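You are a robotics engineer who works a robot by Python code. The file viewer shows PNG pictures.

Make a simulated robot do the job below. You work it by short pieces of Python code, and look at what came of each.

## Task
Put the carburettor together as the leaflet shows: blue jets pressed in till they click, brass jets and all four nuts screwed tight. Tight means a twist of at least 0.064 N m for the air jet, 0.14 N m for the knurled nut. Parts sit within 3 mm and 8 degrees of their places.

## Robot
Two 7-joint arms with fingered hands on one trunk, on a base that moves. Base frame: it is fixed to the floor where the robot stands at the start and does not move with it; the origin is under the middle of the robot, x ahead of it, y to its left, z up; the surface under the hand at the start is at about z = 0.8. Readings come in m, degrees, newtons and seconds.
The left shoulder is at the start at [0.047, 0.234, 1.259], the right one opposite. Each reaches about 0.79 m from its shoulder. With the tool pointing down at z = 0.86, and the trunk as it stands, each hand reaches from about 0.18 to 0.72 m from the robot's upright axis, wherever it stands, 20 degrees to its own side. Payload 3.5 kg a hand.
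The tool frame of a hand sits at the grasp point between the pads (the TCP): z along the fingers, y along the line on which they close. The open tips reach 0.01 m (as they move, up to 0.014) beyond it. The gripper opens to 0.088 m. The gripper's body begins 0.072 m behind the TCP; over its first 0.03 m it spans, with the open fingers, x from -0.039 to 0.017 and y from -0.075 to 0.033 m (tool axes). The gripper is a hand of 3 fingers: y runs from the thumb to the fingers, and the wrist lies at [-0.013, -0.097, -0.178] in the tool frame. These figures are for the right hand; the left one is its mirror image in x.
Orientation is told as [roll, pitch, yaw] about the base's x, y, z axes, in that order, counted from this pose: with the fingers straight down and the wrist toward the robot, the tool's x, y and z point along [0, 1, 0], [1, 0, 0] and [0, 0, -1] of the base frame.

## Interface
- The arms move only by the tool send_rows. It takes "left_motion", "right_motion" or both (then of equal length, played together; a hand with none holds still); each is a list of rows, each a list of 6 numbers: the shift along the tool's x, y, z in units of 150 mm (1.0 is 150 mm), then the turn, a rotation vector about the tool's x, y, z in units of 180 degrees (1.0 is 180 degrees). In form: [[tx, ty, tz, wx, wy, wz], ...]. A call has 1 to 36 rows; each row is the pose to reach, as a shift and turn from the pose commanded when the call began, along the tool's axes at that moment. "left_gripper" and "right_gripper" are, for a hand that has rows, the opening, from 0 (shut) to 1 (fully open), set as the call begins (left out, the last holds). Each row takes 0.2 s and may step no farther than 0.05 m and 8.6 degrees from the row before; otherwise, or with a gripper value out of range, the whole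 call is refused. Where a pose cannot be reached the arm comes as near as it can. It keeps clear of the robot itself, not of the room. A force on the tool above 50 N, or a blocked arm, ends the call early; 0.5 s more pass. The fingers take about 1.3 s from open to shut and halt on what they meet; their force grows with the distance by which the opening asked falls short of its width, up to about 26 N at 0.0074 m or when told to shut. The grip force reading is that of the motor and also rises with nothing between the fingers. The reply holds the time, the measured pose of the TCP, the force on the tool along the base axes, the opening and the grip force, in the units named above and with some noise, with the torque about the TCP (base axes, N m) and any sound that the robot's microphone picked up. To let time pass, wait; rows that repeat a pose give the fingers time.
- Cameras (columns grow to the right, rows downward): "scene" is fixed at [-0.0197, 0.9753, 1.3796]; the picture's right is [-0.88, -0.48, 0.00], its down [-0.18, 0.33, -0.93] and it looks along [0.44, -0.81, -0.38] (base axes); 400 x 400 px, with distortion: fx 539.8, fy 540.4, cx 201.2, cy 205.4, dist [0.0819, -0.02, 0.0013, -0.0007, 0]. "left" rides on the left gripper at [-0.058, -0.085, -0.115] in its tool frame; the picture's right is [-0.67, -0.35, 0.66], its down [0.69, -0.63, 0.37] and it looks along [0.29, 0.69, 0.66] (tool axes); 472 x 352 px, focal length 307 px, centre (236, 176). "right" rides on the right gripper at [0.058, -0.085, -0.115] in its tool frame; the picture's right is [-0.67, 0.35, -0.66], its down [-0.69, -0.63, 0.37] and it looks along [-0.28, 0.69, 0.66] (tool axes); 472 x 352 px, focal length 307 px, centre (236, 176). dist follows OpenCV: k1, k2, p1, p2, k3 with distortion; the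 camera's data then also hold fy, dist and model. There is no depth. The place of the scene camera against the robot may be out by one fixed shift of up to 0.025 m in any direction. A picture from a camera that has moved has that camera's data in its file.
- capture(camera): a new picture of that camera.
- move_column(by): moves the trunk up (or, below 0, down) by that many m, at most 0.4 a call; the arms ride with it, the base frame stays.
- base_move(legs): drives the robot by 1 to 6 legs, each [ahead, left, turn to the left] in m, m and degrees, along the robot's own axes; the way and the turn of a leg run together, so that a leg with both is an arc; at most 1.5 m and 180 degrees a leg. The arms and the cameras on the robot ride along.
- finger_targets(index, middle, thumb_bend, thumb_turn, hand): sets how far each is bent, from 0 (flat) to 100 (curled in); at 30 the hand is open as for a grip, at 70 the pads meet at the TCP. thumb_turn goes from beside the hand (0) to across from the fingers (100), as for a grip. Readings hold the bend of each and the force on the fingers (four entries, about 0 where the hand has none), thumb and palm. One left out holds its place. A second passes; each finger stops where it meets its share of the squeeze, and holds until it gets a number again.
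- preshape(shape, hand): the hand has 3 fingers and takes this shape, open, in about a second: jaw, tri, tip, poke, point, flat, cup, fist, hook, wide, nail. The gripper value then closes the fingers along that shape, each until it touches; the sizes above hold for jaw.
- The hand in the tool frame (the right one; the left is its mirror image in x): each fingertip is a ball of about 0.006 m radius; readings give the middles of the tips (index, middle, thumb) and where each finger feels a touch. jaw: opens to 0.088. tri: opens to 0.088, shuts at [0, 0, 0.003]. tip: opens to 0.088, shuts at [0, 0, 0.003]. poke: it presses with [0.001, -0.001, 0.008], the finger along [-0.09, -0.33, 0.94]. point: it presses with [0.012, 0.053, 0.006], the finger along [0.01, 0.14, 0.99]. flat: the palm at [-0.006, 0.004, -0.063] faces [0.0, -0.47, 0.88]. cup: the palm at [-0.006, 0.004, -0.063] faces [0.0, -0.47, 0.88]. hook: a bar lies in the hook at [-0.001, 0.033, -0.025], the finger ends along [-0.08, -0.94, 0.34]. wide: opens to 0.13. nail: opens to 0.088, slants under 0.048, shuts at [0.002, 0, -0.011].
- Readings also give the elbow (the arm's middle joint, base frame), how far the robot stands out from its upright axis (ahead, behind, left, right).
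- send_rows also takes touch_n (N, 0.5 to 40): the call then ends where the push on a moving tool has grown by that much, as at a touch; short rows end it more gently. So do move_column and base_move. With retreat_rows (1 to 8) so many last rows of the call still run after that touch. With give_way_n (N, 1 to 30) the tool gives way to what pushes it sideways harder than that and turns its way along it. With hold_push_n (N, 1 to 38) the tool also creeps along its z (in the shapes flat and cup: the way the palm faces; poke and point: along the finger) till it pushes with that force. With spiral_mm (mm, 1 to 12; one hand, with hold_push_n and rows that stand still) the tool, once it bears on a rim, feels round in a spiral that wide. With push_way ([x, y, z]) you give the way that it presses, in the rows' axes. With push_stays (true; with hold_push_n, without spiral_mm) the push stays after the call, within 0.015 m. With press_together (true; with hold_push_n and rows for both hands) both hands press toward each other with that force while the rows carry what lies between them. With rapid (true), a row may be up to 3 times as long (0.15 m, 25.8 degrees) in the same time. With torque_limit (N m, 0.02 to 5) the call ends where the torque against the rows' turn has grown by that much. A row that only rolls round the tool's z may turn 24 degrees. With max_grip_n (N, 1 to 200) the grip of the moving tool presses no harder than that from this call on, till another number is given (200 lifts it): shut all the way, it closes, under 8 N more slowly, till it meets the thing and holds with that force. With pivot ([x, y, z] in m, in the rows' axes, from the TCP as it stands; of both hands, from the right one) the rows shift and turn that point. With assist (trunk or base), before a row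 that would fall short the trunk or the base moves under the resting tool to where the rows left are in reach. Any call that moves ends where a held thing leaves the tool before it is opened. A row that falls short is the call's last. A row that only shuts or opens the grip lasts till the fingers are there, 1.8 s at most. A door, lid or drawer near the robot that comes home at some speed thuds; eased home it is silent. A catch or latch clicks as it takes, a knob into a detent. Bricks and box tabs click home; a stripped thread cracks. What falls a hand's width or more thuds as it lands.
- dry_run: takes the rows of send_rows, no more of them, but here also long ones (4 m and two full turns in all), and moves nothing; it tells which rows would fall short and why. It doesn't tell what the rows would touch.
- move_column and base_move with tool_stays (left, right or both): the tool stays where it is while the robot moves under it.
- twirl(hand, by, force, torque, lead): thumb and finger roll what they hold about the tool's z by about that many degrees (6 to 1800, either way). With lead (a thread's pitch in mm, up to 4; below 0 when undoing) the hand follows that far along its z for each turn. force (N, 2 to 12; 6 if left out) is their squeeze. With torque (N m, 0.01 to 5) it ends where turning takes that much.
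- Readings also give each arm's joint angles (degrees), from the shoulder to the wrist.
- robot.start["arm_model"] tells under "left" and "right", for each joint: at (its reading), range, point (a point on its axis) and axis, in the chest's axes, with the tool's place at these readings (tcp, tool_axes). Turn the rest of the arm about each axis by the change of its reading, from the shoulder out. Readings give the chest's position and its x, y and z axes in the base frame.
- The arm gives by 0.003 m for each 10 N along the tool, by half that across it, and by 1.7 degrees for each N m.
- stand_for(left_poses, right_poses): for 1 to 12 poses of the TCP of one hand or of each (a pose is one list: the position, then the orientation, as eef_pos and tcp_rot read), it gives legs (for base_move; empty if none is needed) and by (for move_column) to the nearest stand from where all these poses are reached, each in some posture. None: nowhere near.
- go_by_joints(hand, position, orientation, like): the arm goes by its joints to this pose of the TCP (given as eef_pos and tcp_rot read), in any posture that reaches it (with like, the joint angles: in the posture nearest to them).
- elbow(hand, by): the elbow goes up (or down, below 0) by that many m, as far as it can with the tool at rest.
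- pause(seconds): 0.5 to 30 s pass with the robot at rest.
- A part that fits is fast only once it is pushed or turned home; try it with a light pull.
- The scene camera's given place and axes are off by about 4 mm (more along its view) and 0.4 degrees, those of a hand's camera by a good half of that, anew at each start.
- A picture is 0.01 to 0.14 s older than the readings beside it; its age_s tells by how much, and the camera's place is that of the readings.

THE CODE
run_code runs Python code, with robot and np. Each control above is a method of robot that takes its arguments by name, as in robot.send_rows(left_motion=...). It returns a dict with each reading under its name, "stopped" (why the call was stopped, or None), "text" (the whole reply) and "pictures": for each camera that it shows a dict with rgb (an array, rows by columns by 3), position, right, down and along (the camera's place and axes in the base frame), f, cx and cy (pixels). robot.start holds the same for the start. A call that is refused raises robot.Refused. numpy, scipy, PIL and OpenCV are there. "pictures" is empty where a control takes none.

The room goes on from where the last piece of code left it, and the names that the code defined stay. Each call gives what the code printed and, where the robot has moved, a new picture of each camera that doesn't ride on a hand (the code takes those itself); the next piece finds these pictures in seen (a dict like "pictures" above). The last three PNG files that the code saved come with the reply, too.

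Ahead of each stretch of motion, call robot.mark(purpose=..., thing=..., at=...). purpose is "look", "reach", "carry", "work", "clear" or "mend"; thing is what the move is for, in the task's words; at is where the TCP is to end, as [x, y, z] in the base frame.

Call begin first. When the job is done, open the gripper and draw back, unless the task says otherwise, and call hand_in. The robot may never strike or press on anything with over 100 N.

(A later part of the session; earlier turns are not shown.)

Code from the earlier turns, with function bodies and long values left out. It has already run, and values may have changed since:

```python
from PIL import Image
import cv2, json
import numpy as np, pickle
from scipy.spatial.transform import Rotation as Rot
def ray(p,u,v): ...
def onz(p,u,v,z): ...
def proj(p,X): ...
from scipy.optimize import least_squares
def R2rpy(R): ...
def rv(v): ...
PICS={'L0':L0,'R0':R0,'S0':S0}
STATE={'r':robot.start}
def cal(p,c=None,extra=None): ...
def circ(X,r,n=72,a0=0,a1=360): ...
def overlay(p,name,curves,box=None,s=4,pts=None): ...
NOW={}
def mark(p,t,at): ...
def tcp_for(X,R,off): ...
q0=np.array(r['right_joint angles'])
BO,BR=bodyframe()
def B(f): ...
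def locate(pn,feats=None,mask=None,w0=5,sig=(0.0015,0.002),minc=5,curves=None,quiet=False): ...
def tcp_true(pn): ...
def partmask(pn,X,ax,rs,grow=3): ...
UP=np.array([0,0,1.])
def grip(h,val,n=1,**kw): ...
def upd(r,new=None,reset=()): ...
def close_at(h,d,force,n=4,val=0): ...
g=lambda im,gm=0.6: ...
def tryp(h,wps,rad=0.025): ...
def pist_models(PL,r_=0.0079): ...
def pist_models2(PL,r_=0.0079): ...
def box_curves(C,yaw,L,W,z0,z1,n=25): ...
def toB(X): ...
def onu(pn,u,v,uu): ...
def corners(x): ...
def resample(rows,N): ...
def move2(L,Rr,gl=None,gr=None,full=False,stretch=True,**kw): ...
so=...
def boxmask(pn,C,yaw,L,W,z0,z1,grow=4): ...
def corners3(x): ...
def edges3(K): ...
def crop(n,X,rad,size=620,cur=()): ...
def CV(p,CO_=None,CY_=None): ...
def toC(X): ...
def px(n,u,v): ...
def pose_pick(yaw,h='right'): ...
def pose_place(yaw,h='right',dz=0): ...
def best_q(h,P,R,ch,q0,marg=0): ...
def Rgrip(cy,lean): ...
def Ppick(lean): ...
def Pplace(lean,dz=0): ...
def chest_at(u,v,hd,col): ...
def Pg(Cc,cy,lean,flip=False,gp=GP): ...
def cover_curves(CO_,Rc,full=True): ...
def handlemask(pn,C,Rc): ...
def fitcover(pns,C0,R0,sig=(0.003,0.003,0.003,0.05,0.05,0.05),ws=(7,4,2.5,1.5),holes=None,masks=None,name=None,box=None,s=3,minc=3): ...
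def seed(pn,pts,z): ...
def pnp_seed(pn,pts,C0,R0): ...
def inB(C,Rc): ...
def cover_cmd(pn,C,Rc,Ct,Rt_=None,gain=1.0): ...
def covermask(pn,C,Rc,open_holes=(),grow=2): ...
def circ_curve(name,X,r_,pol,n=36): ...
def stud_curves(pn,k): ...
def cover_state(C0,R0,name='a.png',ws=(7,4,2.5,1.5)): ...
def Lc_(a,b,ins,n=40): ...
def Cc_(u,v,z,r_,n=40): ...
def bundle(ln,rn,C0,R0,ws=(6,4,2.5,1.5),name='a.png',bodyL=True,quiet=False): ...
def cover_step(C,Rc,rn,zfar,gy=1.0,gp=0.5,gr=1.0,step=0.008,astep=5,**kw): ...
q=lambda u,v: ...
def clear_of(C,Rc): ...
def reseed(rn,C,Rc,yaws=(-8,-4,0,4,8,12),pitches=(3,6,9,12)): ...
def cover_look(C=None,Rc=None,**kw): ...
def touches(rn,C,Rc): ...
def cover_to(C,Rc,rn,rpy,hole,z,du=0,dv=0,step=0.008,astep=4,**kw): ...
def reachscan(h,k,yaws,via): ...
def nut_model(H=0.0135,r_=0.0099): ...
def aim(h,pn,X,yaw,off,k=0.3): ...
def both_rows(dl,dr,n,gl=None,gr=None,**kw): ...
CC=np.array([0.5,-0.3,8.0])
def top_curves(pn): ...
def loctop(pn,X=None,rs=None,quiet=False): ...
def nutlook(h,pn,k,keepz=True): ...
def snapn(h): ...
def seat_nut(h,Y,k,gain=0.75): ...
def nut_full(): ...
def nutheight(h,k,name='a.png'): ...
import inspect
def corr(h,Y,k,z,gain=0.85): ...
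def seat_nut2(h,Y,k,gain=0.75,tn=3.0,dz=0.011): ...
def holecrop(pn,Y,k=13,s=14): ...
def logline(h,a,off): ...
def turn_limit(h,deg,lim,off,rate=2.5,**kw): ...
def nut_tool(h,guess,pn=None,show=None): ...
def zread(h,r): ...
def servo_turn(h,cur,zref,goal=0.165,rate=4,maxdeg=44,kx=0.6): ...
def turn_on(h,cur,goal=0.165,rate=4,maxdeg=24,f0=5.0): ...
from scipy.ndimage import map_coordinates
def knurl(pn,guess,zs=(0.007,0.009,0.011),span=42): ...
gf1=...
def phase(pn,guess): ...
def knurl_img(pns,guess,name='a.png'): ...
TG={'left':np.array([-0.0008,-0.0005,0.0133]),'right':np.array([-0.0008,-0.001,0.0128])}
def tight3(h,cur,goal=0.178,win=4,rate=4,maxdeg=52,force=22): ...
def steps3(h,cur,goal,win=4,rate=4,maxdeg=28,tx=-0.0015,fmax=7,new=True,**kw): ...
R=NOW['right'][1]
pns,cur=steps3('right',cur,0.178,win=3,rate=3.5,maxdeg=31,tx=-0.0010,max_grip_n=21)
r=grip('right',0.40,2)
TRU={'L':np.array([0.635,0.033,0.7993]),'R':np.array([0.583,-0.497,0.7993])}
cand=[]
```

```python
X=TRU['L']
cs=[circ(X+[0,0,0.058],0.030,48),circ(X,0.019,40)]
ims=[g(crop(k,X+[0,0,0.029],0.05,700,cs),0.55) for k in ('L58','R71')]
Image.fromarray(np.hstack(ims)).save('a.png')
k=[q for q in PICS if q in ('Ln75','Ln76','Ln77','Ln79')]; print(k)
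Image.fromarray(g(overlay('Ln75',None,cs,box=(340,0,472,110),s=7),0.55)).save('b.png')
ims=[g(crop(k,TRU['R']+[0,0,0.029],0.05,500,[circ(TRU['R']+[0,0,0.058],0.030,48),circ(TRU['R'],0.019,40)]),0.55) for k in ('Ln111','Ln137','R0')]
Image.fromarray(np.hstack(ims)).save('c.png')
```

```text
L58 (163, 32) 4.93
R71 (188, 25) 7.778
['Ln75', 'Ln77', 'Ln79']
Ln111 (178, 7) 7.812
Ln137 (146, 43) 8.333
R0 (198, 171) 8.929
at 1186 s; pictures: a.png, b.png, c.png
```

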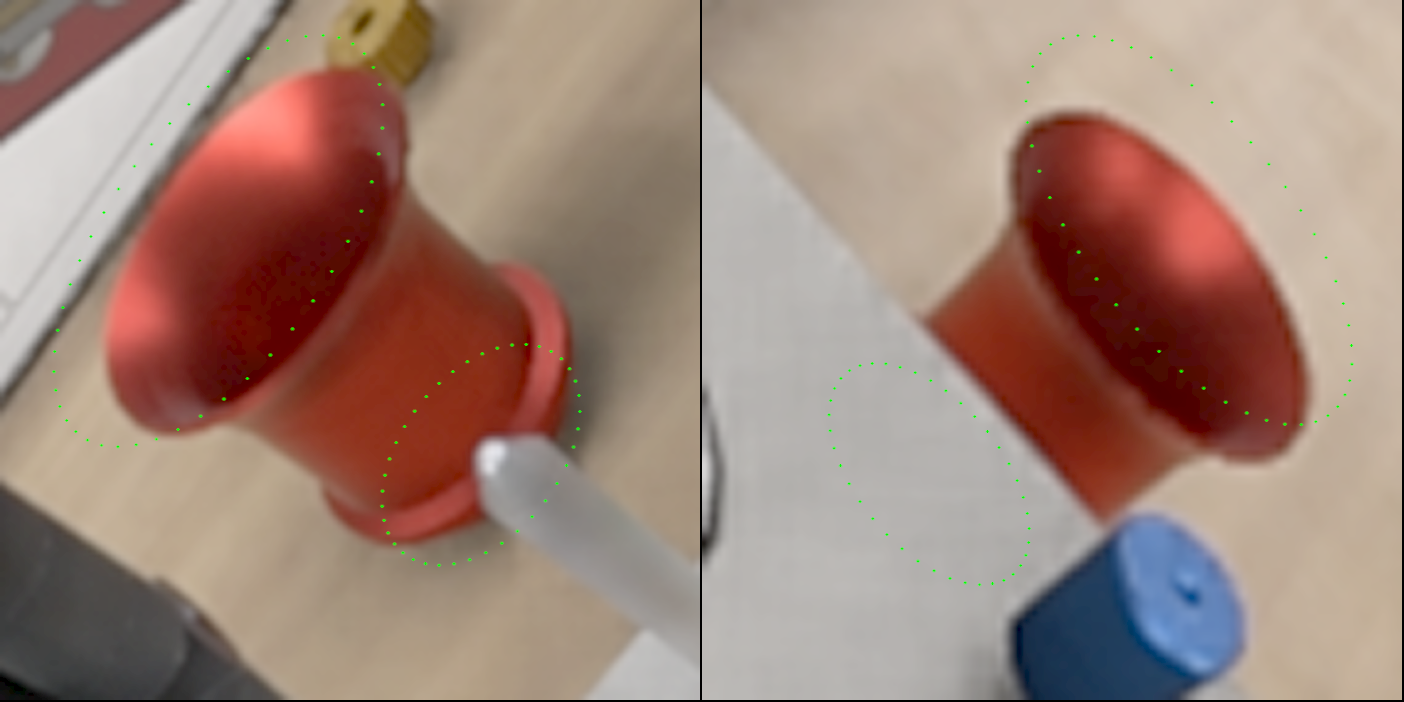

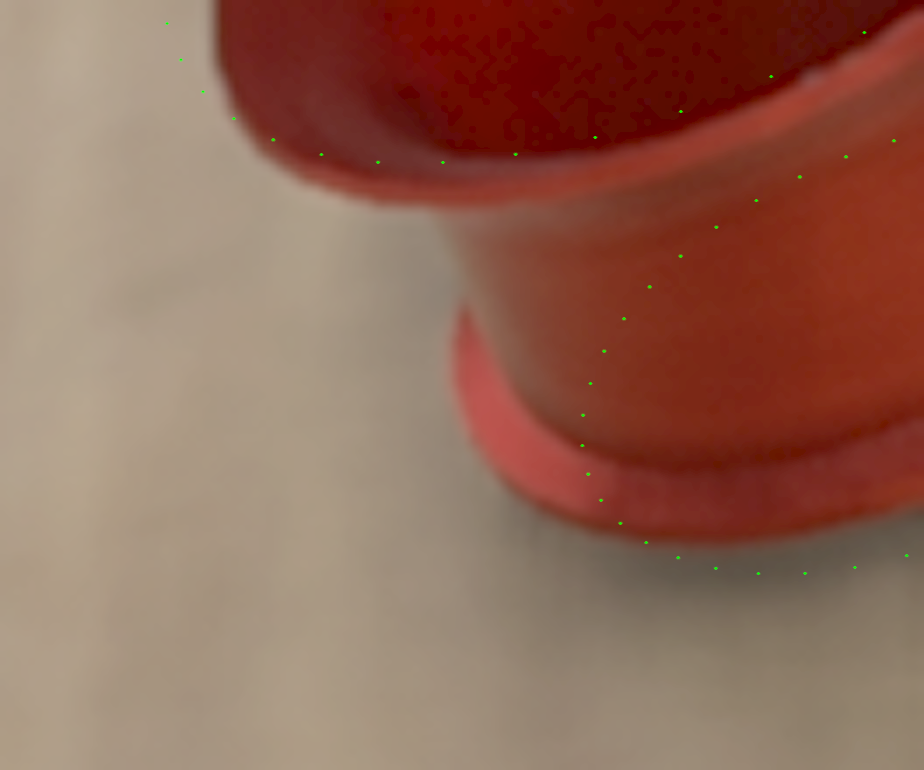

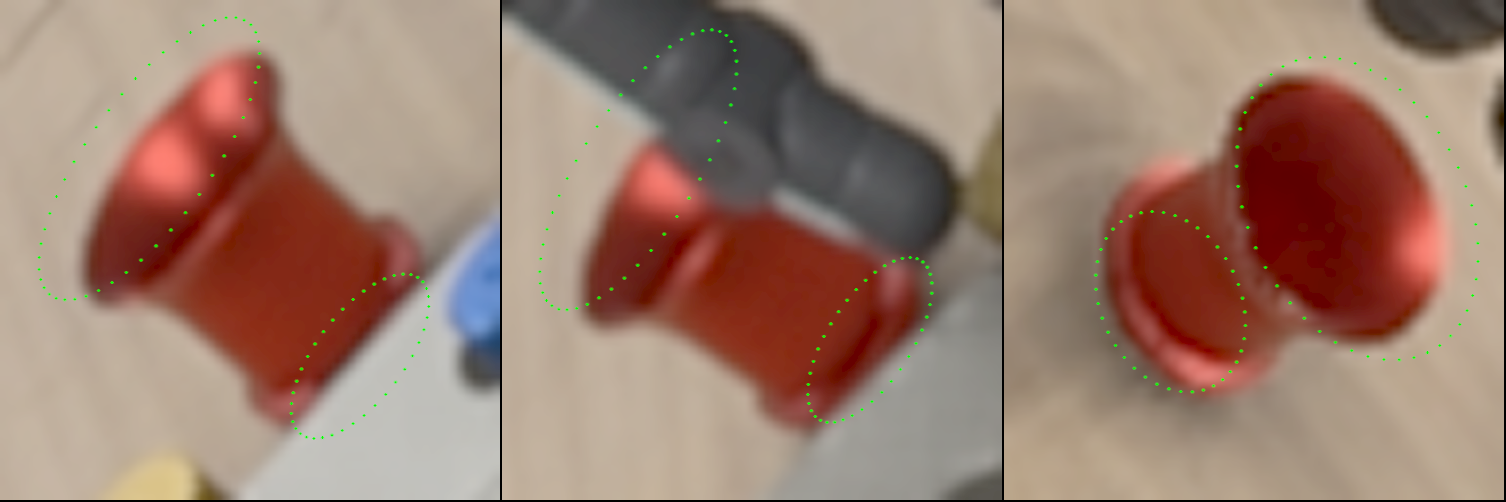

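```python
def redness(a):
    a=a.astype(float); return (a[...,0]-a[...,1])/(a[...,0]+a[...,1]+12)
def red_contour(pn,X,rad=0.045,bgok=None,up=4):
    p=cal(pn); uv=proj(p,X+[0,0,0.027])[0]; k=int(rad*p['f']/((X-p['position'])@p['along']))+4
    H,W=p['rgb'].shape[:2]; x0,y0=max(int(uv[0])-k,0),max(int(uv[1])-k,0); x1,y1=min(int(uv[0])+k,W),min(int(uv[1])+k,H)
    a=cv2.resize(p['rgb'][y0:y1,x0:x1].astype(np.float32),None,fx=up,fy=up,interpolation=cv2.INTER_CUBIC); a=np.clip(a,0,255)
    rd=redness(a); m=(rd>0.27).astype(np.uint8); n,lab,st,_=cv2.connectedComponentsWithStats(m); m=(lab==1+np.argmax(st[1:,4])).astype(np.uint8)
    c=max(cv2.findContours(m,cv2.RETR_EXTERNAL,cv2.CHAIN_APPROX_NONE)[0],key=len)[:,0].astype(float)
    cs=gf1(c,4,axis=0,mode='wrap'); t=np.gradient(cs,axis=0); t/=np.linalg.norm(t,axis=1)[:,None]+1e-9; nn=np.stack([-t[:,1],t[:,0]],1)
    if np.mean(((cs-cs.mean(0))*nn).sum(1))<0: nn=-nn
    out=[]; s=np.arange(-2.5*up,2.5*up+1)
    for q,n_ in zip(cs[::up],nn[::up]):
        P=q+s[:,None]*n_
        if P.min()<1 or P[:,0].max()>a.shape[1]-2 or P[:,1].max()>a.shape[0]-2: continue
        G=map_coordinates(a[...,1],[P[:,1],P[:,0]],order=1); Rr=map_coordinates(a[...,0],[P[:,1],P[:,0]],order=1)
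        bg=(G[-1],Rr[-1])
        if bg[0]<55 or bg[0]-G[0]<25: continue
        if bgok=='table' and bg[1]<bg[0]*1.07: continue
        i=np.argmax(G>(G[:4].mean()+G[-3:].mean())/2)
        if i==0: continue
        f=((G[:4].mean()+G[-3:].mean())/2-G[i-1])/(G[i]-G[i-1]); e=P[i-1]+f*n_
        out.append((e+0.5)/up-0.5+[x0,y0])
    return np.array(out)
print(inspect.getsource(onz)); 
def rays(p,uv):
    A=np.array([onz(p,u,0.5) for u in uv]).reshape(-1,3); d=A-p['position']; return d/np.linalg.norm(d,axis=1)[:,None]
def profile(q):
    rs,z1,rf,z2,rb,rt,zt,pw=q
    t=np.linspace(0,1,40); zz=np.r_[np.linspace(0,z1,5),np.linspace(z1,z2,4),z2+(zt-z2)*(1-(1-t)**1.5)]
    rr=np.r_[np.full(5,rs),np.full(4,rf),rb+(rt-rb)*((zz[9:]-z2)/(zt-z2))**pw]; return zz*1e-3,rr*1e-3
def sil_res(C,D,X,ax,q):
    zz,rr=profile(q); t=((X-C)@ax+zz[None,:])/(D@ax)[:,None]; Pq=C+t[...,None]*D[:,None,:]-X-zz[None,:,None]*ax; rho=np.linalg.norm(Pq,axis=2); e=rho-rr
    i=e.argmin(1); j=np.arange(len(D)); n=Pq[j,i]/rho[j,i][:,None]
    return e[j,i]*np.abs(D@ax)/np.sqrt((D@ax)**2+((n*D).sum(1))**2)
views=[('L58','L'),('L56','L'),('R71','L'),('Ln75','L'),('Ln111','R'),('Ln114','R'),('Ln137','R'),('R0','R')]
data=[]
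for pn,t in views:
    uv=red_contour(pn,TRU[t],bgok='table'); p=cal(pn); data.append((pn,t,uv,p['position'],rays(p,uv),p['f']/np.linalg.norm(p['position']-TRU[t]))); print(pn,len(uv))
q0=np.array([18.5,6,23,9,19,27.5,50,4.])
def fn(x):
    q=x[:8]; out=[(q-q0)/[0.5,3,3,3,3,3,10,3]]
    for i,(pn,t,uv,C,D,sc) in enumerate(data):
        dx=x[12+3*i:15+3*i]; X=TRU[t]+np.r_[x[8:10] if t=='L' else x[10:12],0]*1e-3+dx*1e-3
        e=sil_res(C,D,X,UP,q)*sc/0.3; out+= [np.sign(e)*np.sqrt(np.log1p(e*e)),dx/(0.6+np.linalg.norm(C-X)*3)]
    return np.concatenate(out)
so=least_squares(fn,np.r_[q0,np.zeros(4+3*len(data))]); x=so.x; TQ=x[:8]; print(np.round(x[:12],2)); print(np.round(x[12:].reshape(-1,3),1)); print(np.round(np.sqrt(np.diag(np.linalg.inv(so.jac.T@so.jac)))[:12],2))
def tcurves(X,ax=UP,q=None):
    q=TQ if q is None else q; rs,z1,rf,z2,rb,rt,zt,pw=q; Rq=Rot.align_vectors([ax],[UP])[0].as_matrix()
    return [X+(circ(np.array([0,0,z*1e-3]),r*1e-3,48))@Rq.T for z,r in ((0,rs),(z1,rf),(z2,rf),(zt,rt))]
ims=[]
for i in (0,3,4,7):
    pn,t,uv,C,D,sc=data[i]; X=TRU[t]+np.r_[x[8:10] if t=='L' else x[10:12],0]*1e-3+x[12+3*i:15+3*i]*1e-3; p=cal(pn); c=proj(p,X+[0,0,0.025])[0]; k=int(0.047*sc*1.1)
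    im=overlay(pn,None,tcurves(X),box=(c[0]-k,c[1]-k,c[0]+k,c[1]+k),s=600/(2*k),pts=uv); o=np.zeros((600,600,3),np.uint8); o[:im.shape[0],:im.shape[1]]=im[:600,:600]; ims.append(g(o,0.6))
Image.fromarray(np.vstack([np.hstack(ims[:2]),np.hstack(ims[2:])])).save('a.png')
```

```text
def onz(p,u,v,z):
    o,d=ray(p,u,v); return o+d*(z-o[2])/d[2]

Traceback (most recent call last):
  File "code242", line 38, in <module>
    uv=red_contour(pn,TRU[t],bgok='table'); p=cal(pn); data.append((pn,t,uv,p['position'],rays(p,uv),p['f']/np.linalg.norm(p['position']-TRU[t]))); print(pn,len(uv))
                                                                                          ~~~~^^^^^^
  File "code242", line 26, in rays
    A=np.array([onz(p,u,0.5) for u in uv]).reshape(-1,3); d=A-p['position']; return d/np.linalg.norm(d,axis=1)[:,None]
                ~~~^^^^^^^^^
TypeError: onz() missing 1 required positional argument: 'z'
at 1186 s; pictures: none, as the robot has not moved
```

```python
def rays(p,uv):
    d=np.array([ray(p,u[0],u[1])[1] for u in uv]); return d/np.linalg.norm(d,axis=1)[:,None]
data=[]
for pn,t in views:
    uv=red_contour(pn,TRU[t],bgok='table'); p=cal(pn); data.append((pn,t,uv,p['position'],rays(p,uv),p['f']/np.linalg.norm(p['position']-TRU[t]))); print(pn,len(uv))
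q0=np.array([18.5,6,23,9,19,27.5,50,4.])
def fn(x):
    q=x[:8]; out=[(q-q0)/[0.5,3,3,3,3,3,10,3]]
    for i,(pn,t,uv,C,D,sc) in enumerate(data):
        dx=x[12+3*i:15+3*i]; X=TRU[t]+np.r_[x[8:10] if t=='L' else x[10:12],0]*1e-3+dx*1e-3
        e=sil_res(C,D,X,UP,q)*sc/0.3; out+= [np.sign(e)*np.sqrt(np.log1p(e*e)),dx/(0.6+np.linalg.norm(C-X)*3)]
    return np.concatenate(out)
so=least_squares(fn,np.r_[q0,np.zeros(4+3*len(data))],diff_step=None); x=so.x; TQ=x[:8].copy(); print(np.round(x[:12],2)); print(np.round(x[12:].reshape(-1,3),1)); print(np.round(np.sqrt(np.diag(np.linalg.inv(so.jac.T@so.jac)))[:12],2))
def tcurves(X,ax=UP,q=None):
    q=TQ if q is None else q; rs,z1,rf,z2,rb,rt,zt,pw=q; Rq=Rot.align_vectors([ax],[UP])[0].as_matrix()
    return [X+(circ(np.array([0,0,z*1e-3]),r*1e-3,48))@Rq.T for z,r in ((0,rs),(z1,rf),(z2,rf),(zt,rt))]
ims=[]
for i in (0,3,4,7):
    pn,t,uv,C,D,sc=data[i]; X=TRU[t]+np.r_[x[8:10] if t=='L' else x[10:12],0]*1e-3+x[12+3*i:15+3*i]*1e-3; p=cal(pn); c=proj(p,X+[0,0,0.025])[0]; k=int(0.047*sc*1.1)
    im=overlay(pn,None,tcurves(X),box=(c[0]-k,c[1]-k,c[0]+k,c[1]+k),s=600/(2*k),pts=uv); o=np.zeros((600,600,3),np.uint8); o[:min(600,im.shape[0]),:min(600,im.shape[1])]=im[:600,:600]; ims.append(g(o,0.6))
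Image.fromarray(np.vstack([np.hstack(ims[:2]),np.hstack(ims[2:])])).save('a.png')
TX={'L':TRU['L']+np.r_[x[8:10],0]*1e-3,'R':TRU['R']+np.r_[x[10:12],0]*1e-3}; print(TX)
```

```text
L58 174
L56 143
R71 104
Ln75 85
Ln111 95
Ln114 88
Ln137 48
R0 88
[17.94  7.02 23.18  9.54 19.23 27.66 49.16  6.3   1.28 -3.3   1.09 -2.03]
[[-0.8  0.8  2.6]
 [-0.2  1.   2.4]
 [ 0.5 -0.6  2.2]
 [ 0.6 -1.2 -0.8]
 [-2.6 -1.3  0.6]
 [-0.3 -2.4 -1.3]
 [ 0.7  1.4 -0.1]
 [ 2.5  2.5 -0.7]]
[0.38 0.44 0.08 0.43 0.06 0.07 0.39 0.19 0.73 0.72 1.16 1.61]
{'L': array([0.6363, 0.0297, 0.7993]), 'R': array([ 0.5841, -0.499 ,  0.7993])}
at 1186 s; pictures: a.png
```

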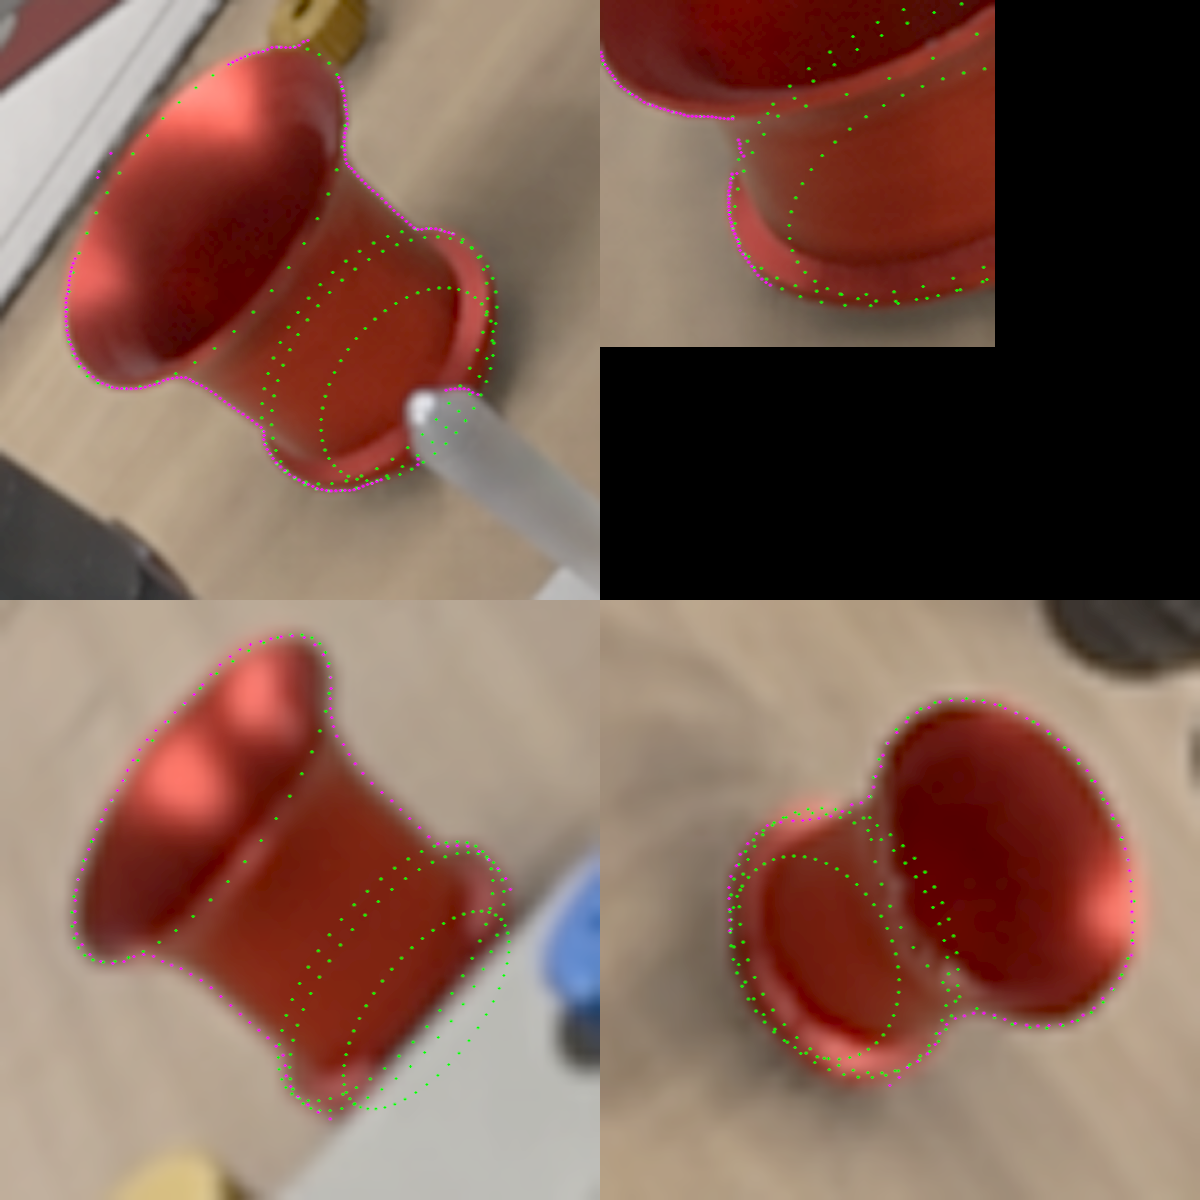

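```python
YT={'left':-135,'right':112}
OFFT={'left':np.array([0.0010,-0.0005,0.043]),'right':np.array([-0.0012,-0.0007,0.043])}
GT={h:tcp_for(TX[t],YT[h],OFFT[h]) for h,t in (('left','L'),('right','R'))}
PT={h:tcp_for(B(k),YT[h],OFFT[h]) for h,k in (('left','boreL'),('right','boreR'))}
Pl,Rl=NOW['left']; Pr,Rr_=NOW['right']
WL=[(Pl+[0,0,0.028],Rl),(np.r_[GT['left'][:2]-[0.015,0.02],0.945],YT['left']),(GT['left']+[0,0,0.033],YT['left'])]
WR=[(Pr+[0,0,0.028],Rr_),(np.r_[GT['right'][:2]+[-0.015,0.05],0.945],YT['right']),(GT['right']+[0,0,0.033],YT['right'])]
for h,W in (('left',WL),('right',WR)):
    print(h,GT[h],PT[h],tryp(h,W+[(GT[h],YT[h]),(np.r_[GT[h][:2],0.985],YT[h]),(np.r_[PT[h][:2],0.985],YT[h]),(PT[h],YT[h])]))
```

```text
left [0.6352 0.0301 0.8423] [ 0.5612 -0.1339  0.9423] (12, 'every row is in reach')
right [ 0.5827 -0.4988  0.8423] [ 0.5422 -0.2221  0.9423] (15, 'every row is in reach')
at 1186 s; pictures: scene
```

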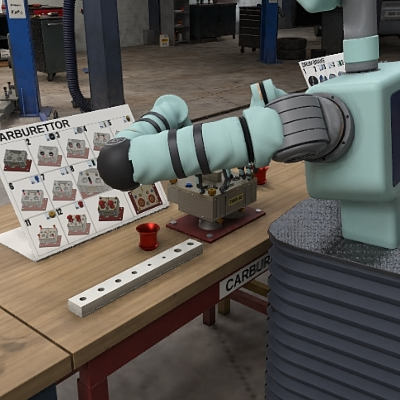

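```python
mark('reach','red trumpets',GT['left']+[0,0,0.033])
r=move2((WL,[0.015,0.04,0.025],7.4,0.02),(WR,[0.015,0.045,0.025],7.4,0.02),gl=0.86,gr=0.86,full=True)
upd(r,reset=['left','right'])
def fit_tr(pn,X0,sig=(0.004,0.001,0.002),ax0=UP,bgok='table',size=640):
    p=cal(pn); uv=red_contour(pn,X0,rad=0.055,bgok=bgok); C=p['position']; D=rays(p,uv); sc=p['f']/np.linalg.norm(C-X0)
    sp=np.array([sig[0],sig[0],sig[1],sig[2],sig[2]]); pose=lambda x:(X0+x[:3]*sp[:3],rv([x[3]*sp[3],x[4]*sp[4],0])@ax0)
    x=np.zeros(5)+1e-6
    for s_ in (2.5,1.0,0.35):
        def f(x):
            e=sil_res(C,D,*pose(x),TQ)*sc/s_; return np.r_[np.sign(e)*np.sqrt(np.log1p(e*e)+1e-12)*s_/0.5,x]
        so=least_squares(f,x,diff_step=None); x=so.x
    X,ax=pose(x); e=sil_res(C,D,X,ax,TQ)*sc; sd=np.sqrt(np.diag(np.linalg.inv(so.jac.T@so.jac)))*sp
    Pt,Rt=tcp_true(pn)
    print(pn,'trumpet',np.round(X,4),'tilt',np.round(np.degrees(ax[:2]),1),'sd',np.round(sd[:3]*1e3,2),np.round(np.degrees(sd[3:]),2),'n',len(e),'inl',int((abs(e)<0.7).sum()),'in tool',np.round(Rt.T@(X-Pt)*1e3,1))
    c=proj(p,X+ax*0.025)[0]; k=int(0.055*sc)
    im=overlay(pn,None,tcurves(X,ax),box=(c[0]-k,c[1]-k,c[0]+k,c[1]+k),s=size/(2*k),pts=uv); o=np.zeros((size,size,3),np.uint8); o[:min(size,im.shape[0]),:min(size,im.shape[1])]=im[:size,:size]
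    return X,ax,g(o,0.6)
pl=snapn('left'); pr=snapn('right')
XL,_,a=fit_tr(pl,TX['L']); XR,_,b=fit_tr(pr,TX['R']); Image.fromarray(np.hstack([a,b])).save('a.png')
```

```text
!! off command by [-0.0038  0.0009 -0.0015]
t 1189.1 stop None | left cmd [0.6352 0.0304 0.8753] rpy [  -0.1    0.  -135. ] meas-cmd [-0.2  1.2 -0.1] F [-0.2, -0.8, 0.1] M [0.0, 0.01, -0.01] open 0.0752 gf 0.1 ff [0.0, 0.0, 0.1, 0.0, 0.0, 0.1]
   q [  62.   61.  -55.   94.  147. -103.  -56.] elbow [0.4999, 0.287, 1.0753] tips [[-0.0054, 0.0435, 0.004], [0.0086, 0.0436, 0.003], [-0.0004, -0.0437, 0.0021]] bend [36.0, 36.0, 36.0, 98.0]
t 1189.1 stop None | right cmd [ 0.5827 -0.4988  0.8753] rpy [  0.   0. 112.] meas-cmd [-3.8  0.9 -1.5] F [0.5, 0.5, 0.4] M [-0.01, -0.02, -0.02] open 0.075 gf 0.1 ff [0.1, 0.0, 0.1, 0.1, 0.0, 0.0]
   q [  38.   62.  -20.   90.  148. -125.  -46.] elbow [0.3427, -0.634, 1.0215] tips [[0.0059, 0.043, 0.0034], [-0.0102, 0.0436, 0.0027], [0.0002, -0.0452, 0.002]] bend [36.0, 35.0, 37.0, 98.0]
Ln166 trumpet [0.6373 0.0332 0.8007] tilt [ 0.1 -0. ] sd [0.06 0.15 0.19] [0.1  0.09] n 168 inl 167 in tool [ 0.9 -2.2 74.1]
Rn167 trumpet [ 0.5825 -0.4975  0.7998] tilt [ 0.1 -0.1] sd [0.07 0.15 0.18] [0.11 0.09] n 183 inl 183 in tool [-4.9 -1.  73.3]
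at 1189 s; pictures: scene, a.png
```

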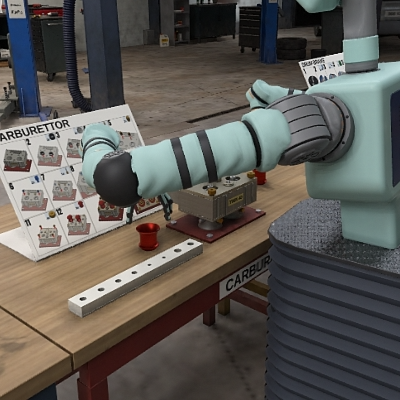

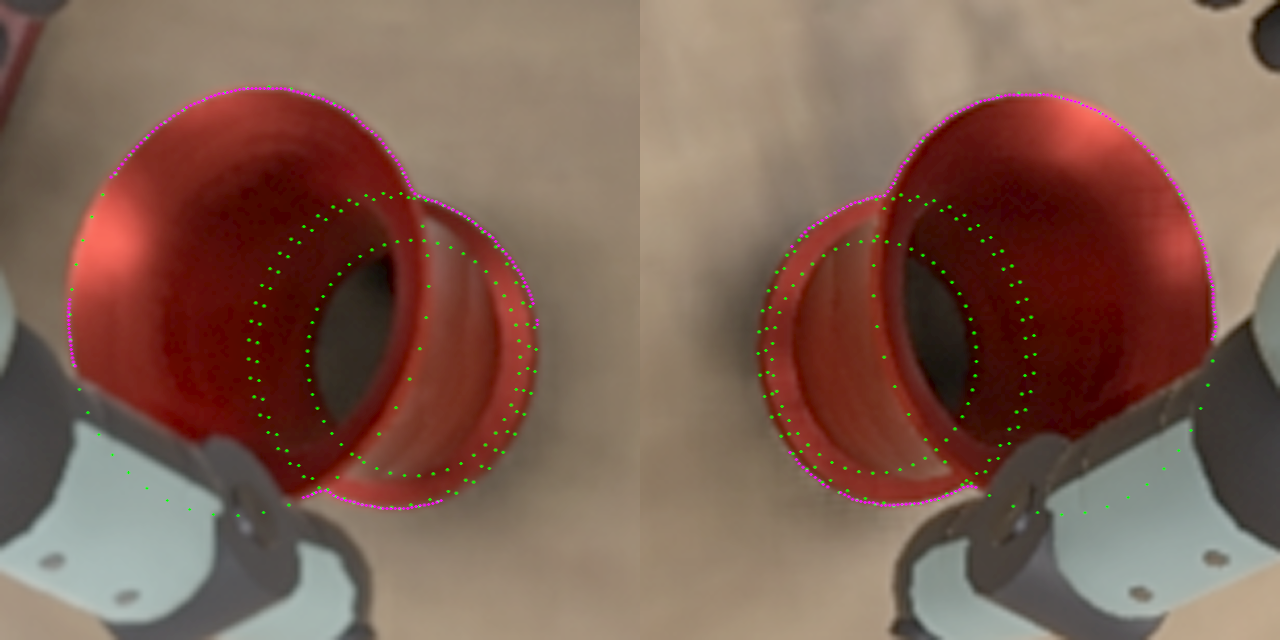

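```python
AL=aim('left',pl,XL,YT['left'],OFFT['left']); AR=aim('right',pr,XR,YT['right'],OFFT['right'])
print(AL[0],AR[0])
mark('reach','red trumpets',AL[0])
r=move2(([(AL[0]+[0,0,0.019],AL[1]),AL],[0.008,0.008],7.4,0.004),([(AR[0]+[0,0,0.019],AR[1]),AR],[0.008,0.008],7.4,0.004))
pl=snapn('left'); pr=snapn('right')
XL,_,a=fit_tr(pl,XL); XR,_,b=fit_tr(pr,XR); Image.fromarray(np.hstack([a,b])).save('a.png')
D={}
for h,pn,X in (('left',pl,XL),('right',pr,XR)):
    Pt,Rt=tcp_true(pn); D[h]=Rt.T@(X-Pt)-OFFT[h]; print(np.round(D[h]*1e3,1))
```

```text
[0.636  0.0333 0.8439] [ 0.5822 -0.4968  0.8433]
t 1190.6 stop None | left cmd [0.6358 0.033  0.8437] rpy [  -0.     0.1 -135. ] meas-cmd [-0.7 -1.  -0.8] F [0.2, 0.0, 0.5] M [0.01, 0.0, 0.01] open 0.0752 gf 0.1 ff [0.1, 0.0, 0.0, 0.0, 0.0, 0.0]
t 1190.6 stop None | right cmd [ 0.5823 -0.4968  0.8436] rpy [  0.  -0. 112.] meas-cmd [0.5 0.  1.3] F [-0.5, -0.3, 0.3] M [-0.05, 0.02, -0.02] open 0.075 gf 0.0 ff [0.1, 0.0, 0.1, 0.1, 0.0, 0.0]
Ln168 trumpet [0.6378 0.0338 0.8008] tilt [0. 0.] sd [0.21 0.42 0.54] [0.1  0.09] n 100 inl 99 in tool [ 1.  -2.8 41.4]
Rn169 trumpet [ 0.5835 -0.4958  0.8016] tilt [-0.  -0.1] sd [0.08 0.23 0.22] [0.11 0.09] n 118 inl 113 in tool [-1.8  0.5 43.6]
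[-0.  -2.3 -1.6]
[-0.6  1.2  0.6]
at 1191 s; pictures: scene, a.png
```

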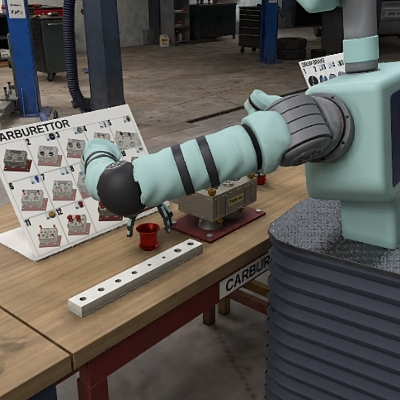

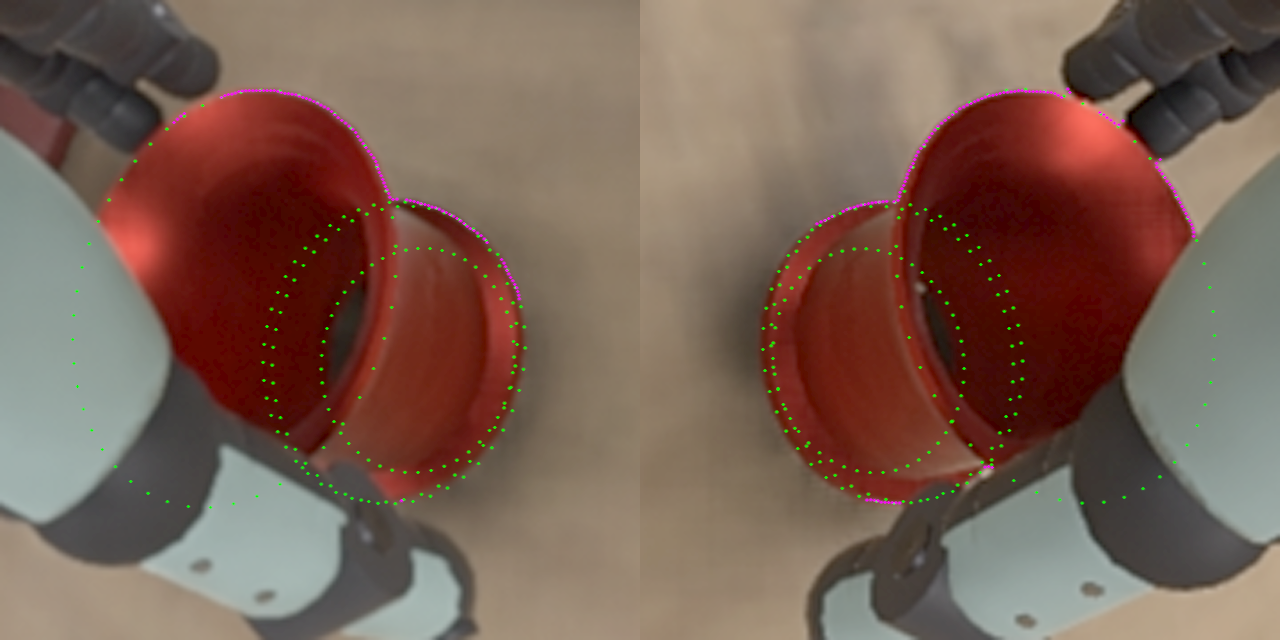

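```python
r=both_rows([0,-0.0016,-0.0004],[-0.0004,0.0008,0.0008],6,0,0,max_grip_n=8)
pl=snapn('left'); pr=snapn('right')
XL,axl,a=fit_tr(pl,XL,sig=(0.003,0.002,0.05)); XR,axr,b=fit_tr(pr,XR,sig=(0.003,0.002,0.05)); Image.fromarray(np.hstack([a,b])).save('a.png')
```

```text
t 1192.2 stop None | left cmd [0.6367 0.0338 0.844 ] rpy [  -0.1    0.1 -135. ] meas-cmd [-1.3 -1.8 -0.2] F [-0.3, 0.4, -0.4] M [-0.03, 0.0, 0.01] open 0.0496 gf 7.1 ff [0.7, 0.1, 0.0, 0.1, 0.6, 0.0]
   q [  60.   59.  -55.   92.  143. -102.  -59.] elbow [0.4987, 0.2842, 1.0593] tips [[-0.0042, 0.0281, 0.0038], [0.0091, 0.0305, 0.0043], [-0.0001, -0.0332, 0.0035]] bend [49.0, 48.0, 46.0, 99.0]
   > left_mean force: [0.18, -0.08, 0.09]
   > left_touch: [[-0.0048, 0.024, 0.0009], -, [0.0003, -0.0264, 0.0028]]
t 1192.2 stop None | right cmd [ 0.5825 -0.4961  0.8428] rpy [ -0.   -0.  112.1] meas-cmd [ 0.2 -0.8 -0.2] F [0.2, -0.2, -0.6] M [0.02, 0.04, 0.03] open 0.0438 gf 7.9 ff [3.8, 0.0, 0.1, 0.0, 3.7, 0.0]
   q [  36.   59.  -21.   87.  144. -124.  -49.] elbow [0.3459, -0.6223, 1.0047] tips [[0.0052, 0.028, 0.0034], [-0.009, 0.029, 0.0022], [0.0002, -0.0273, 0.0015]] bend [50.0, 49.0, 51.0, 100.0]
   > right_mean force: [0.1, 0.12, -0.09]
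   > right_touch: [[0.0055, 0.0257, -0.0025], -, [0.001, -0.0229, 0.0007]]
Ln170 trumpet [0.6371 0.0339 0.8019] tilt [1.4 1.5] sd [0.34 0.81 1.17] [0.41 0.28] n 89 inl 85 in tool [ 0.8 -1.7 41.6]
Rn171 trumpet [ 0.5826 -0.4967  0.8006] tilt [ 0.2 -2.3] sd [0.08 0.25 0.26] [0.28 0.13] n 106 inl 99 in tool [-1.2  0.6 41.7]
at 1192 s; pictures: scene, a.png
```

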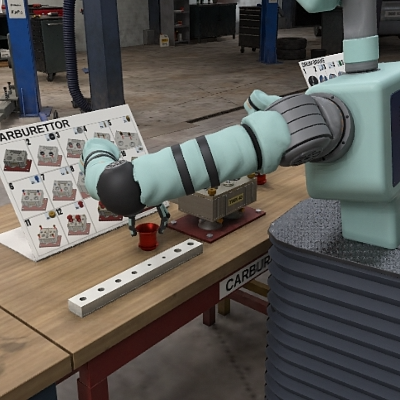

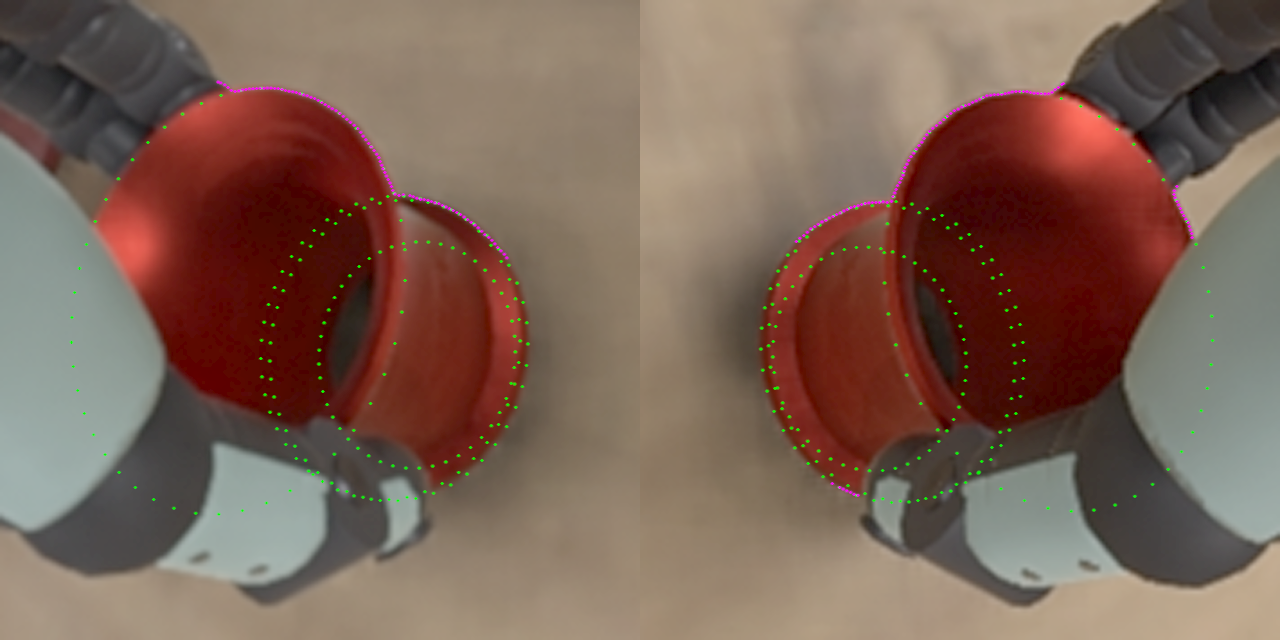

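```python
Pl,Rl=NOW['left']; Pr,Rr_=NOW['right']
mark('carry','red trumpets',Pl+[0,0,0.015])
r=move2(([(Pl+[0,0,0.002],Rl),(Pl+[0,0,0.015],Rl)],[0.001,0.004],7.4,0.0005),([(Pr+[0,0,0.002],Rr_),(Pr+[0,0,0.015],Rr_)],[0.001,0.004],7.4,0.0005),full=True)
pl=snapn('left'); pr=snapn('right')
XL,axl,a=fit_tr(pl,XL+[0,0,0.015],sig=(0.004,0.004,0.08)); XR,axr,b=fit_tr(pr,XR+[0,0,0.015],sig=(0.004,0.004,0.08)); Image.fromarray(np.hstack([a,b])).save('a.png')
```

```text
t 1193.7 stop None | left cmd [0.6367 0.0336 0.8593] rpy [  -0.1    0.1 -135. ] meas-cmd [-0.1 -1.   1.5] F [0.4, -0.4, -0.4] M [0.01, -0.01, 0.01] open 0.0405 gf 7.8 ff [5.0, 2.2, 0.1, 0.1, 7.1, 0.1]
   q [  61.   60.  -55.   93.  145. -103.  -58.] elbow [0.4985, 0.2845, 1.067] tips [[-0.0046, 0.0253, 0.0028], [0.0097, 0.025, 0.0028], [-0.0004, -0.028, 0.002]] bend [52.0, 53.0, 51.0, 100.0]
   > left_touch: [[-0.0049, 0.0237, -0.0022], [0.0067, 0.0223, 0.0027], [-0.0003, -0.0241, 0.0]]
t 1193.7 stop None | right cmd [ 0.5823 -0.4963  0.858 ] rpy [ -0.   -0.  112.1] meas-cmd [-0.8 -1.2  1. ] F [-0.5, 0.3, 0.0] M [0.0, 0.04, 0.0] open 0.0396 gf 8.2 ff [6.2, 1.5, 0.0, 0.1, 7.3, 0.0]
   q [  37.   61.  -21.   89.  146. -125.  -48.] elbow [0.3448, -0.6286, 1.0153] tips [[0.0053, 0.0273, 0.0026], [-0.0105, 0.0257, 0.003], [0.0004, -0.0268, 0.0032]] bend [51.0, 52.0, 52.0, 100.0]
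   > right_touch: [[0.0054, 0.0251, -0.0025], [-0.0074, 0.0224, 0.0039], [-0.0012, -0.0232, 0.0013]]
Ln172 trumpet [0.6286 0.0292 0.8219] tilt [9.5 2. ] sd [0.12 0.21 0.49] [0.35 0.2 ] n 153 inl 152 in tool [-3.2  7.8 39.4]
Rn173 trumpet [ 0.5746 -0.4925  0.8203] tilt [ 7.9 -6.5] sd [0.07 0.16 0.28] [0.36 0.11] n 155 inl 151 in tool [ 3.   7.6 37.5]
at 1194 s; pictures: scene, a.png
```

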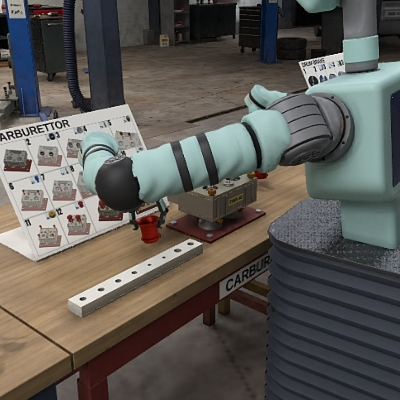

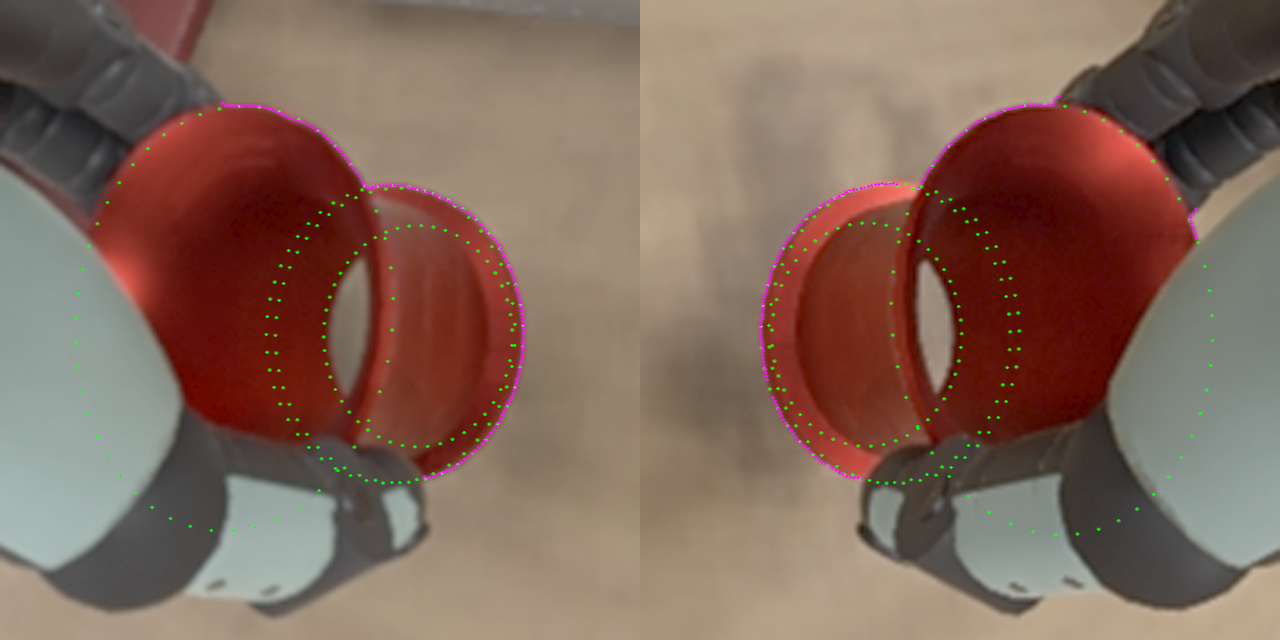

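```python
HT={}
for h,pn,X,ax in (('left',pl,XL,axl),('right',pr,XR,axr)):
    Pt,Rt=tcp_true(pn); HT[h]=(Rt.T@(X-Pt),Rt.T@ax)
def pose_tr(h,X,R=None):
    R=NOW[h][1] if R is None else R; Rn=Rot.align_vectors([UP],[R@HT[h][1]])[0].as_matrix()@R
    return np.array(X)-Rn@HT[h][0],Rn
Pl,Rl=NOW['left']; Pr,Rr_=NOW['right']
a1=pose_tr('left',B('boreL')+[0,0,0.038]); a2=pose_tr('left',B('boreL')+[0,0,0.022]); a3=pose_tr('left',B('boreL'))
b0=pose_tr('right',B((-30,-190,38))); b1=pose_tr('right',B('boreR')+[0,0,0.038]); b3=pose_tr('right',B('boreR'))
WL=[(np.r_[Pl[:2]+[-0.005,-0.01],a1[0][2]],a1[1]),a1,a2]
WR=[(np.r_[Pr[:2]+[-0.005,0.02],b0[0][2]],b0[1]),b0]
print(a2[0],R2rpy(a2[1]),b0[0],R2rpy(b0[1]),tryp('left',WL+[a3]),tryp('right',WR+[b1,b3]))
mark('carry','red trumpets',a2[0])
r=move2((WL,[0.03,0.035,0.008],7.4,0.02),(WR,[0.03,0.03],7.4,0.03),full=True)
upd(r,reset=['left','right'])
def trlook(h,k,name='a.png',sig=(0.003,0.002,0.05)):
    pn=snapn(h); Pt,Rt=tcp_true(pn); X=Pt+Rt@HT[h][0]; ax=Rt@HT[h][1]
    m=handlemask(pn,B(CC),BR)|partmask(pn,X,ax,[(0.020,0.0),(0.0245,0.007),(0.0245,0.011),(0.029,0.05)],4)
    try: locate(pn,curves=top_curves(pn),mask=m,w0=6,quiet=False,minc=3)
    except Exception as e: print('locate failed',e)
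    Pt,Rt=tcp_true(pn); print('true-cmd',np.round((Pt-NOW[h][0])*1e3,1))
    X,ax,im=fit_tr(pn,Pt+Rt@HT[h][0],sig=sig,ax0=Rt@HT[h][1],bgok=None)
    print('bottom - bore',np.round((X-B(k))*1e3,2))
    Image.fromarray(g(overlay(pn,None,list(top_curves(pn))+tcurves(X,ax),s=3),0.7)).save(name)
    return pn,X,ax,im
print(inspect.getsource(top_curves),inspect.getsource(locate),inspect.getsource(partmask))
```

```text
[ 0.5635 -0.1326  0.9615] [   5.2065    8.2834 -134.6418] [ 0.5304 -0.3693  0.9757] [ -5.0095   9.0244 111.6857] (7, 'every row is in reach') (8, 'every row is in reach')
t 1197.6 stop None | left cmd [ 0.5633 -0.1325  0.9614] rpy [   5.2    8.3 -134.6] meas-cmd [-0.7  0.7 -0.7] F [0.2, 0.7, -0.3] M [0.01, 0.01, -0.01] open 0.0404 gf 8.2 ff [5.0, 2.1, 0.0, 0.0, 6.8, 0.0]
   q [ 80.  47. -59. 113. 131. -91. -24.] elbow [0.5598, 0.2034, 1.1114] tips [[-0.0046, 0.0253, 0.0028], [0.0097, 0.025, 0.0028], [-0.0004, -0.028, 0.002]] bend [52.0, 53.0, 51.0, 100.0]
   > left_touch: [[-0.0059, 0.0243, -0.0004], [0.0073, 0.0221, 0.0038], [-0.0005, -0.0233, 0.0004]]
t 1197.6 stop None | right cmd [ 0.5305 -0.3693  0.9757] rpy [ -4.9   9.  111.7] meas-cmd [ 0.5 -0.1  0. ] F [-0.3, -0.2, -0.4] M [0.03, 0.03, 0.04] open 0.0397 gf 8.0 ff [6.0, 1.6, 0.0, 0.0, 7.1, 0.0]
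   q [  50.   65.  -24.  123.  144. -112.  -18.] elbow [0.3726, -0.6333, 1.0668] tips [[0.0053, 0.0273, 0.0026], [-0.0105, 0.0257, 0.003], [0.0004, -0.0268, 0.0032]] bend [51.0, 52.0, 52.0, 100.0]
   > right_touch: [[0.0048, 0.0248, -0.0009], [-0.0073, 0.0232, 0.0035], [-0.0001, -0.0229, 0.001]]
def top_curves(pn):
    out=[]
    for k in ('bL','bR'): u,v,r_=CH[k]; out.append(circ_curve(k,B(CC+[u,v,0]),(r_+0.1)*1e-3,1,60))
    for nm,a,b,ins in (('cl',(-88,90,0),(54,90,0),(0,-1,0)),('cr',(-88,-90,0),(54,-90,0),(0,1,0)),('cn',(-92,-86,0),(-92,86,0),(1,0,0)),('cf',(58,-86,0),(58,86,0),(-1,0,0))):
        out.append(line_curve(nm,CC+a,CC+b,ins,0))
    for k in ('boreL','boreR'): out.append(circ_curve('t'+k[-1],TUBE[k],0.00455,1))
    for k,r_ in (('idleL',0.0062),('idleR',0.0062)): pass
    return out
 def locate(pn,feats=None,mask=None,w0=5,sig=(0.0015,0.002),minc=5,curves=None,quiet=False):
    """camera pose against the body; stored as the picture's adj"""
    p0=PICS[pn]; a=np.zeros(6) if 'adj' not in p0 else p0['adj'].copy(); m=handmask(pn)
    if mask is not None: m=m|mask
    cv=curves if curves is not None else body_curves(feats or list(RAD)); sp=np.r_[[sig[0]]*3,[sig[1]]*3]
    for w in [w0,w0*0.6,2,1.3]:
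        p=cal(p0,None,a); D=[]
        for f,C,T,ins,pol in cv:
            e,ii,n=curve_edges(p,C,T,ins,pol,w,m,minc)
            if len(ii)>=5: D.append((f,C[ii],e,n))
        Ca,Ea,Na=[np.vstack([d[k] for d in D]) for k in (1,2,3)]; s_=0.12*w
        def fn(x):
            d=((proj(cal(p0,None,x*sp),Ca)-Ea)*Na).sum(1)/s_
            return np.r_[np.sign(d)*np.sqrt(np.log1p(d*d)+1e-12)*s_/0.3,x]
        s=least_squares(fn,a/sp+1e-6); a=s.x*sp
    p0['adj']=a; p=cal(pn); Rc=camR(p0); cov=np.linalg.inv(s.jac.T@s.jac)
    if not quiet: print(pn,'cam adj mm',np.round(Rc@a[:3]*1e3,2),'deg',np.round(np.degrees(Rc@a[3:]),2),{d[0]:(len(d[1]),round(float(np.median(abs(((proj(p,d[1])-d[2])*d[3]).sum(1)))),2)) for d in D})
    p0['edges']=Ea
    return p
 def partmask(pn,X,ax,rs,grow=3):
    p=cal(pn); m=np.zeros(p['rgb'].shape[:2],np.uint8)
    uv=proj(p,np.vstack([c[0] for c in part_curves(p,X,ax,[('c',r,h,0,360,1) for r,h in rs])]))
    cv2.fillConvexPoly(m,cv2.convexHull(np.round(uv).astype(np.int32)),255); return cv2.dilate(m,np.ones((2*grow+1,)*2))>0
at 1198 s; pictures: scene
```

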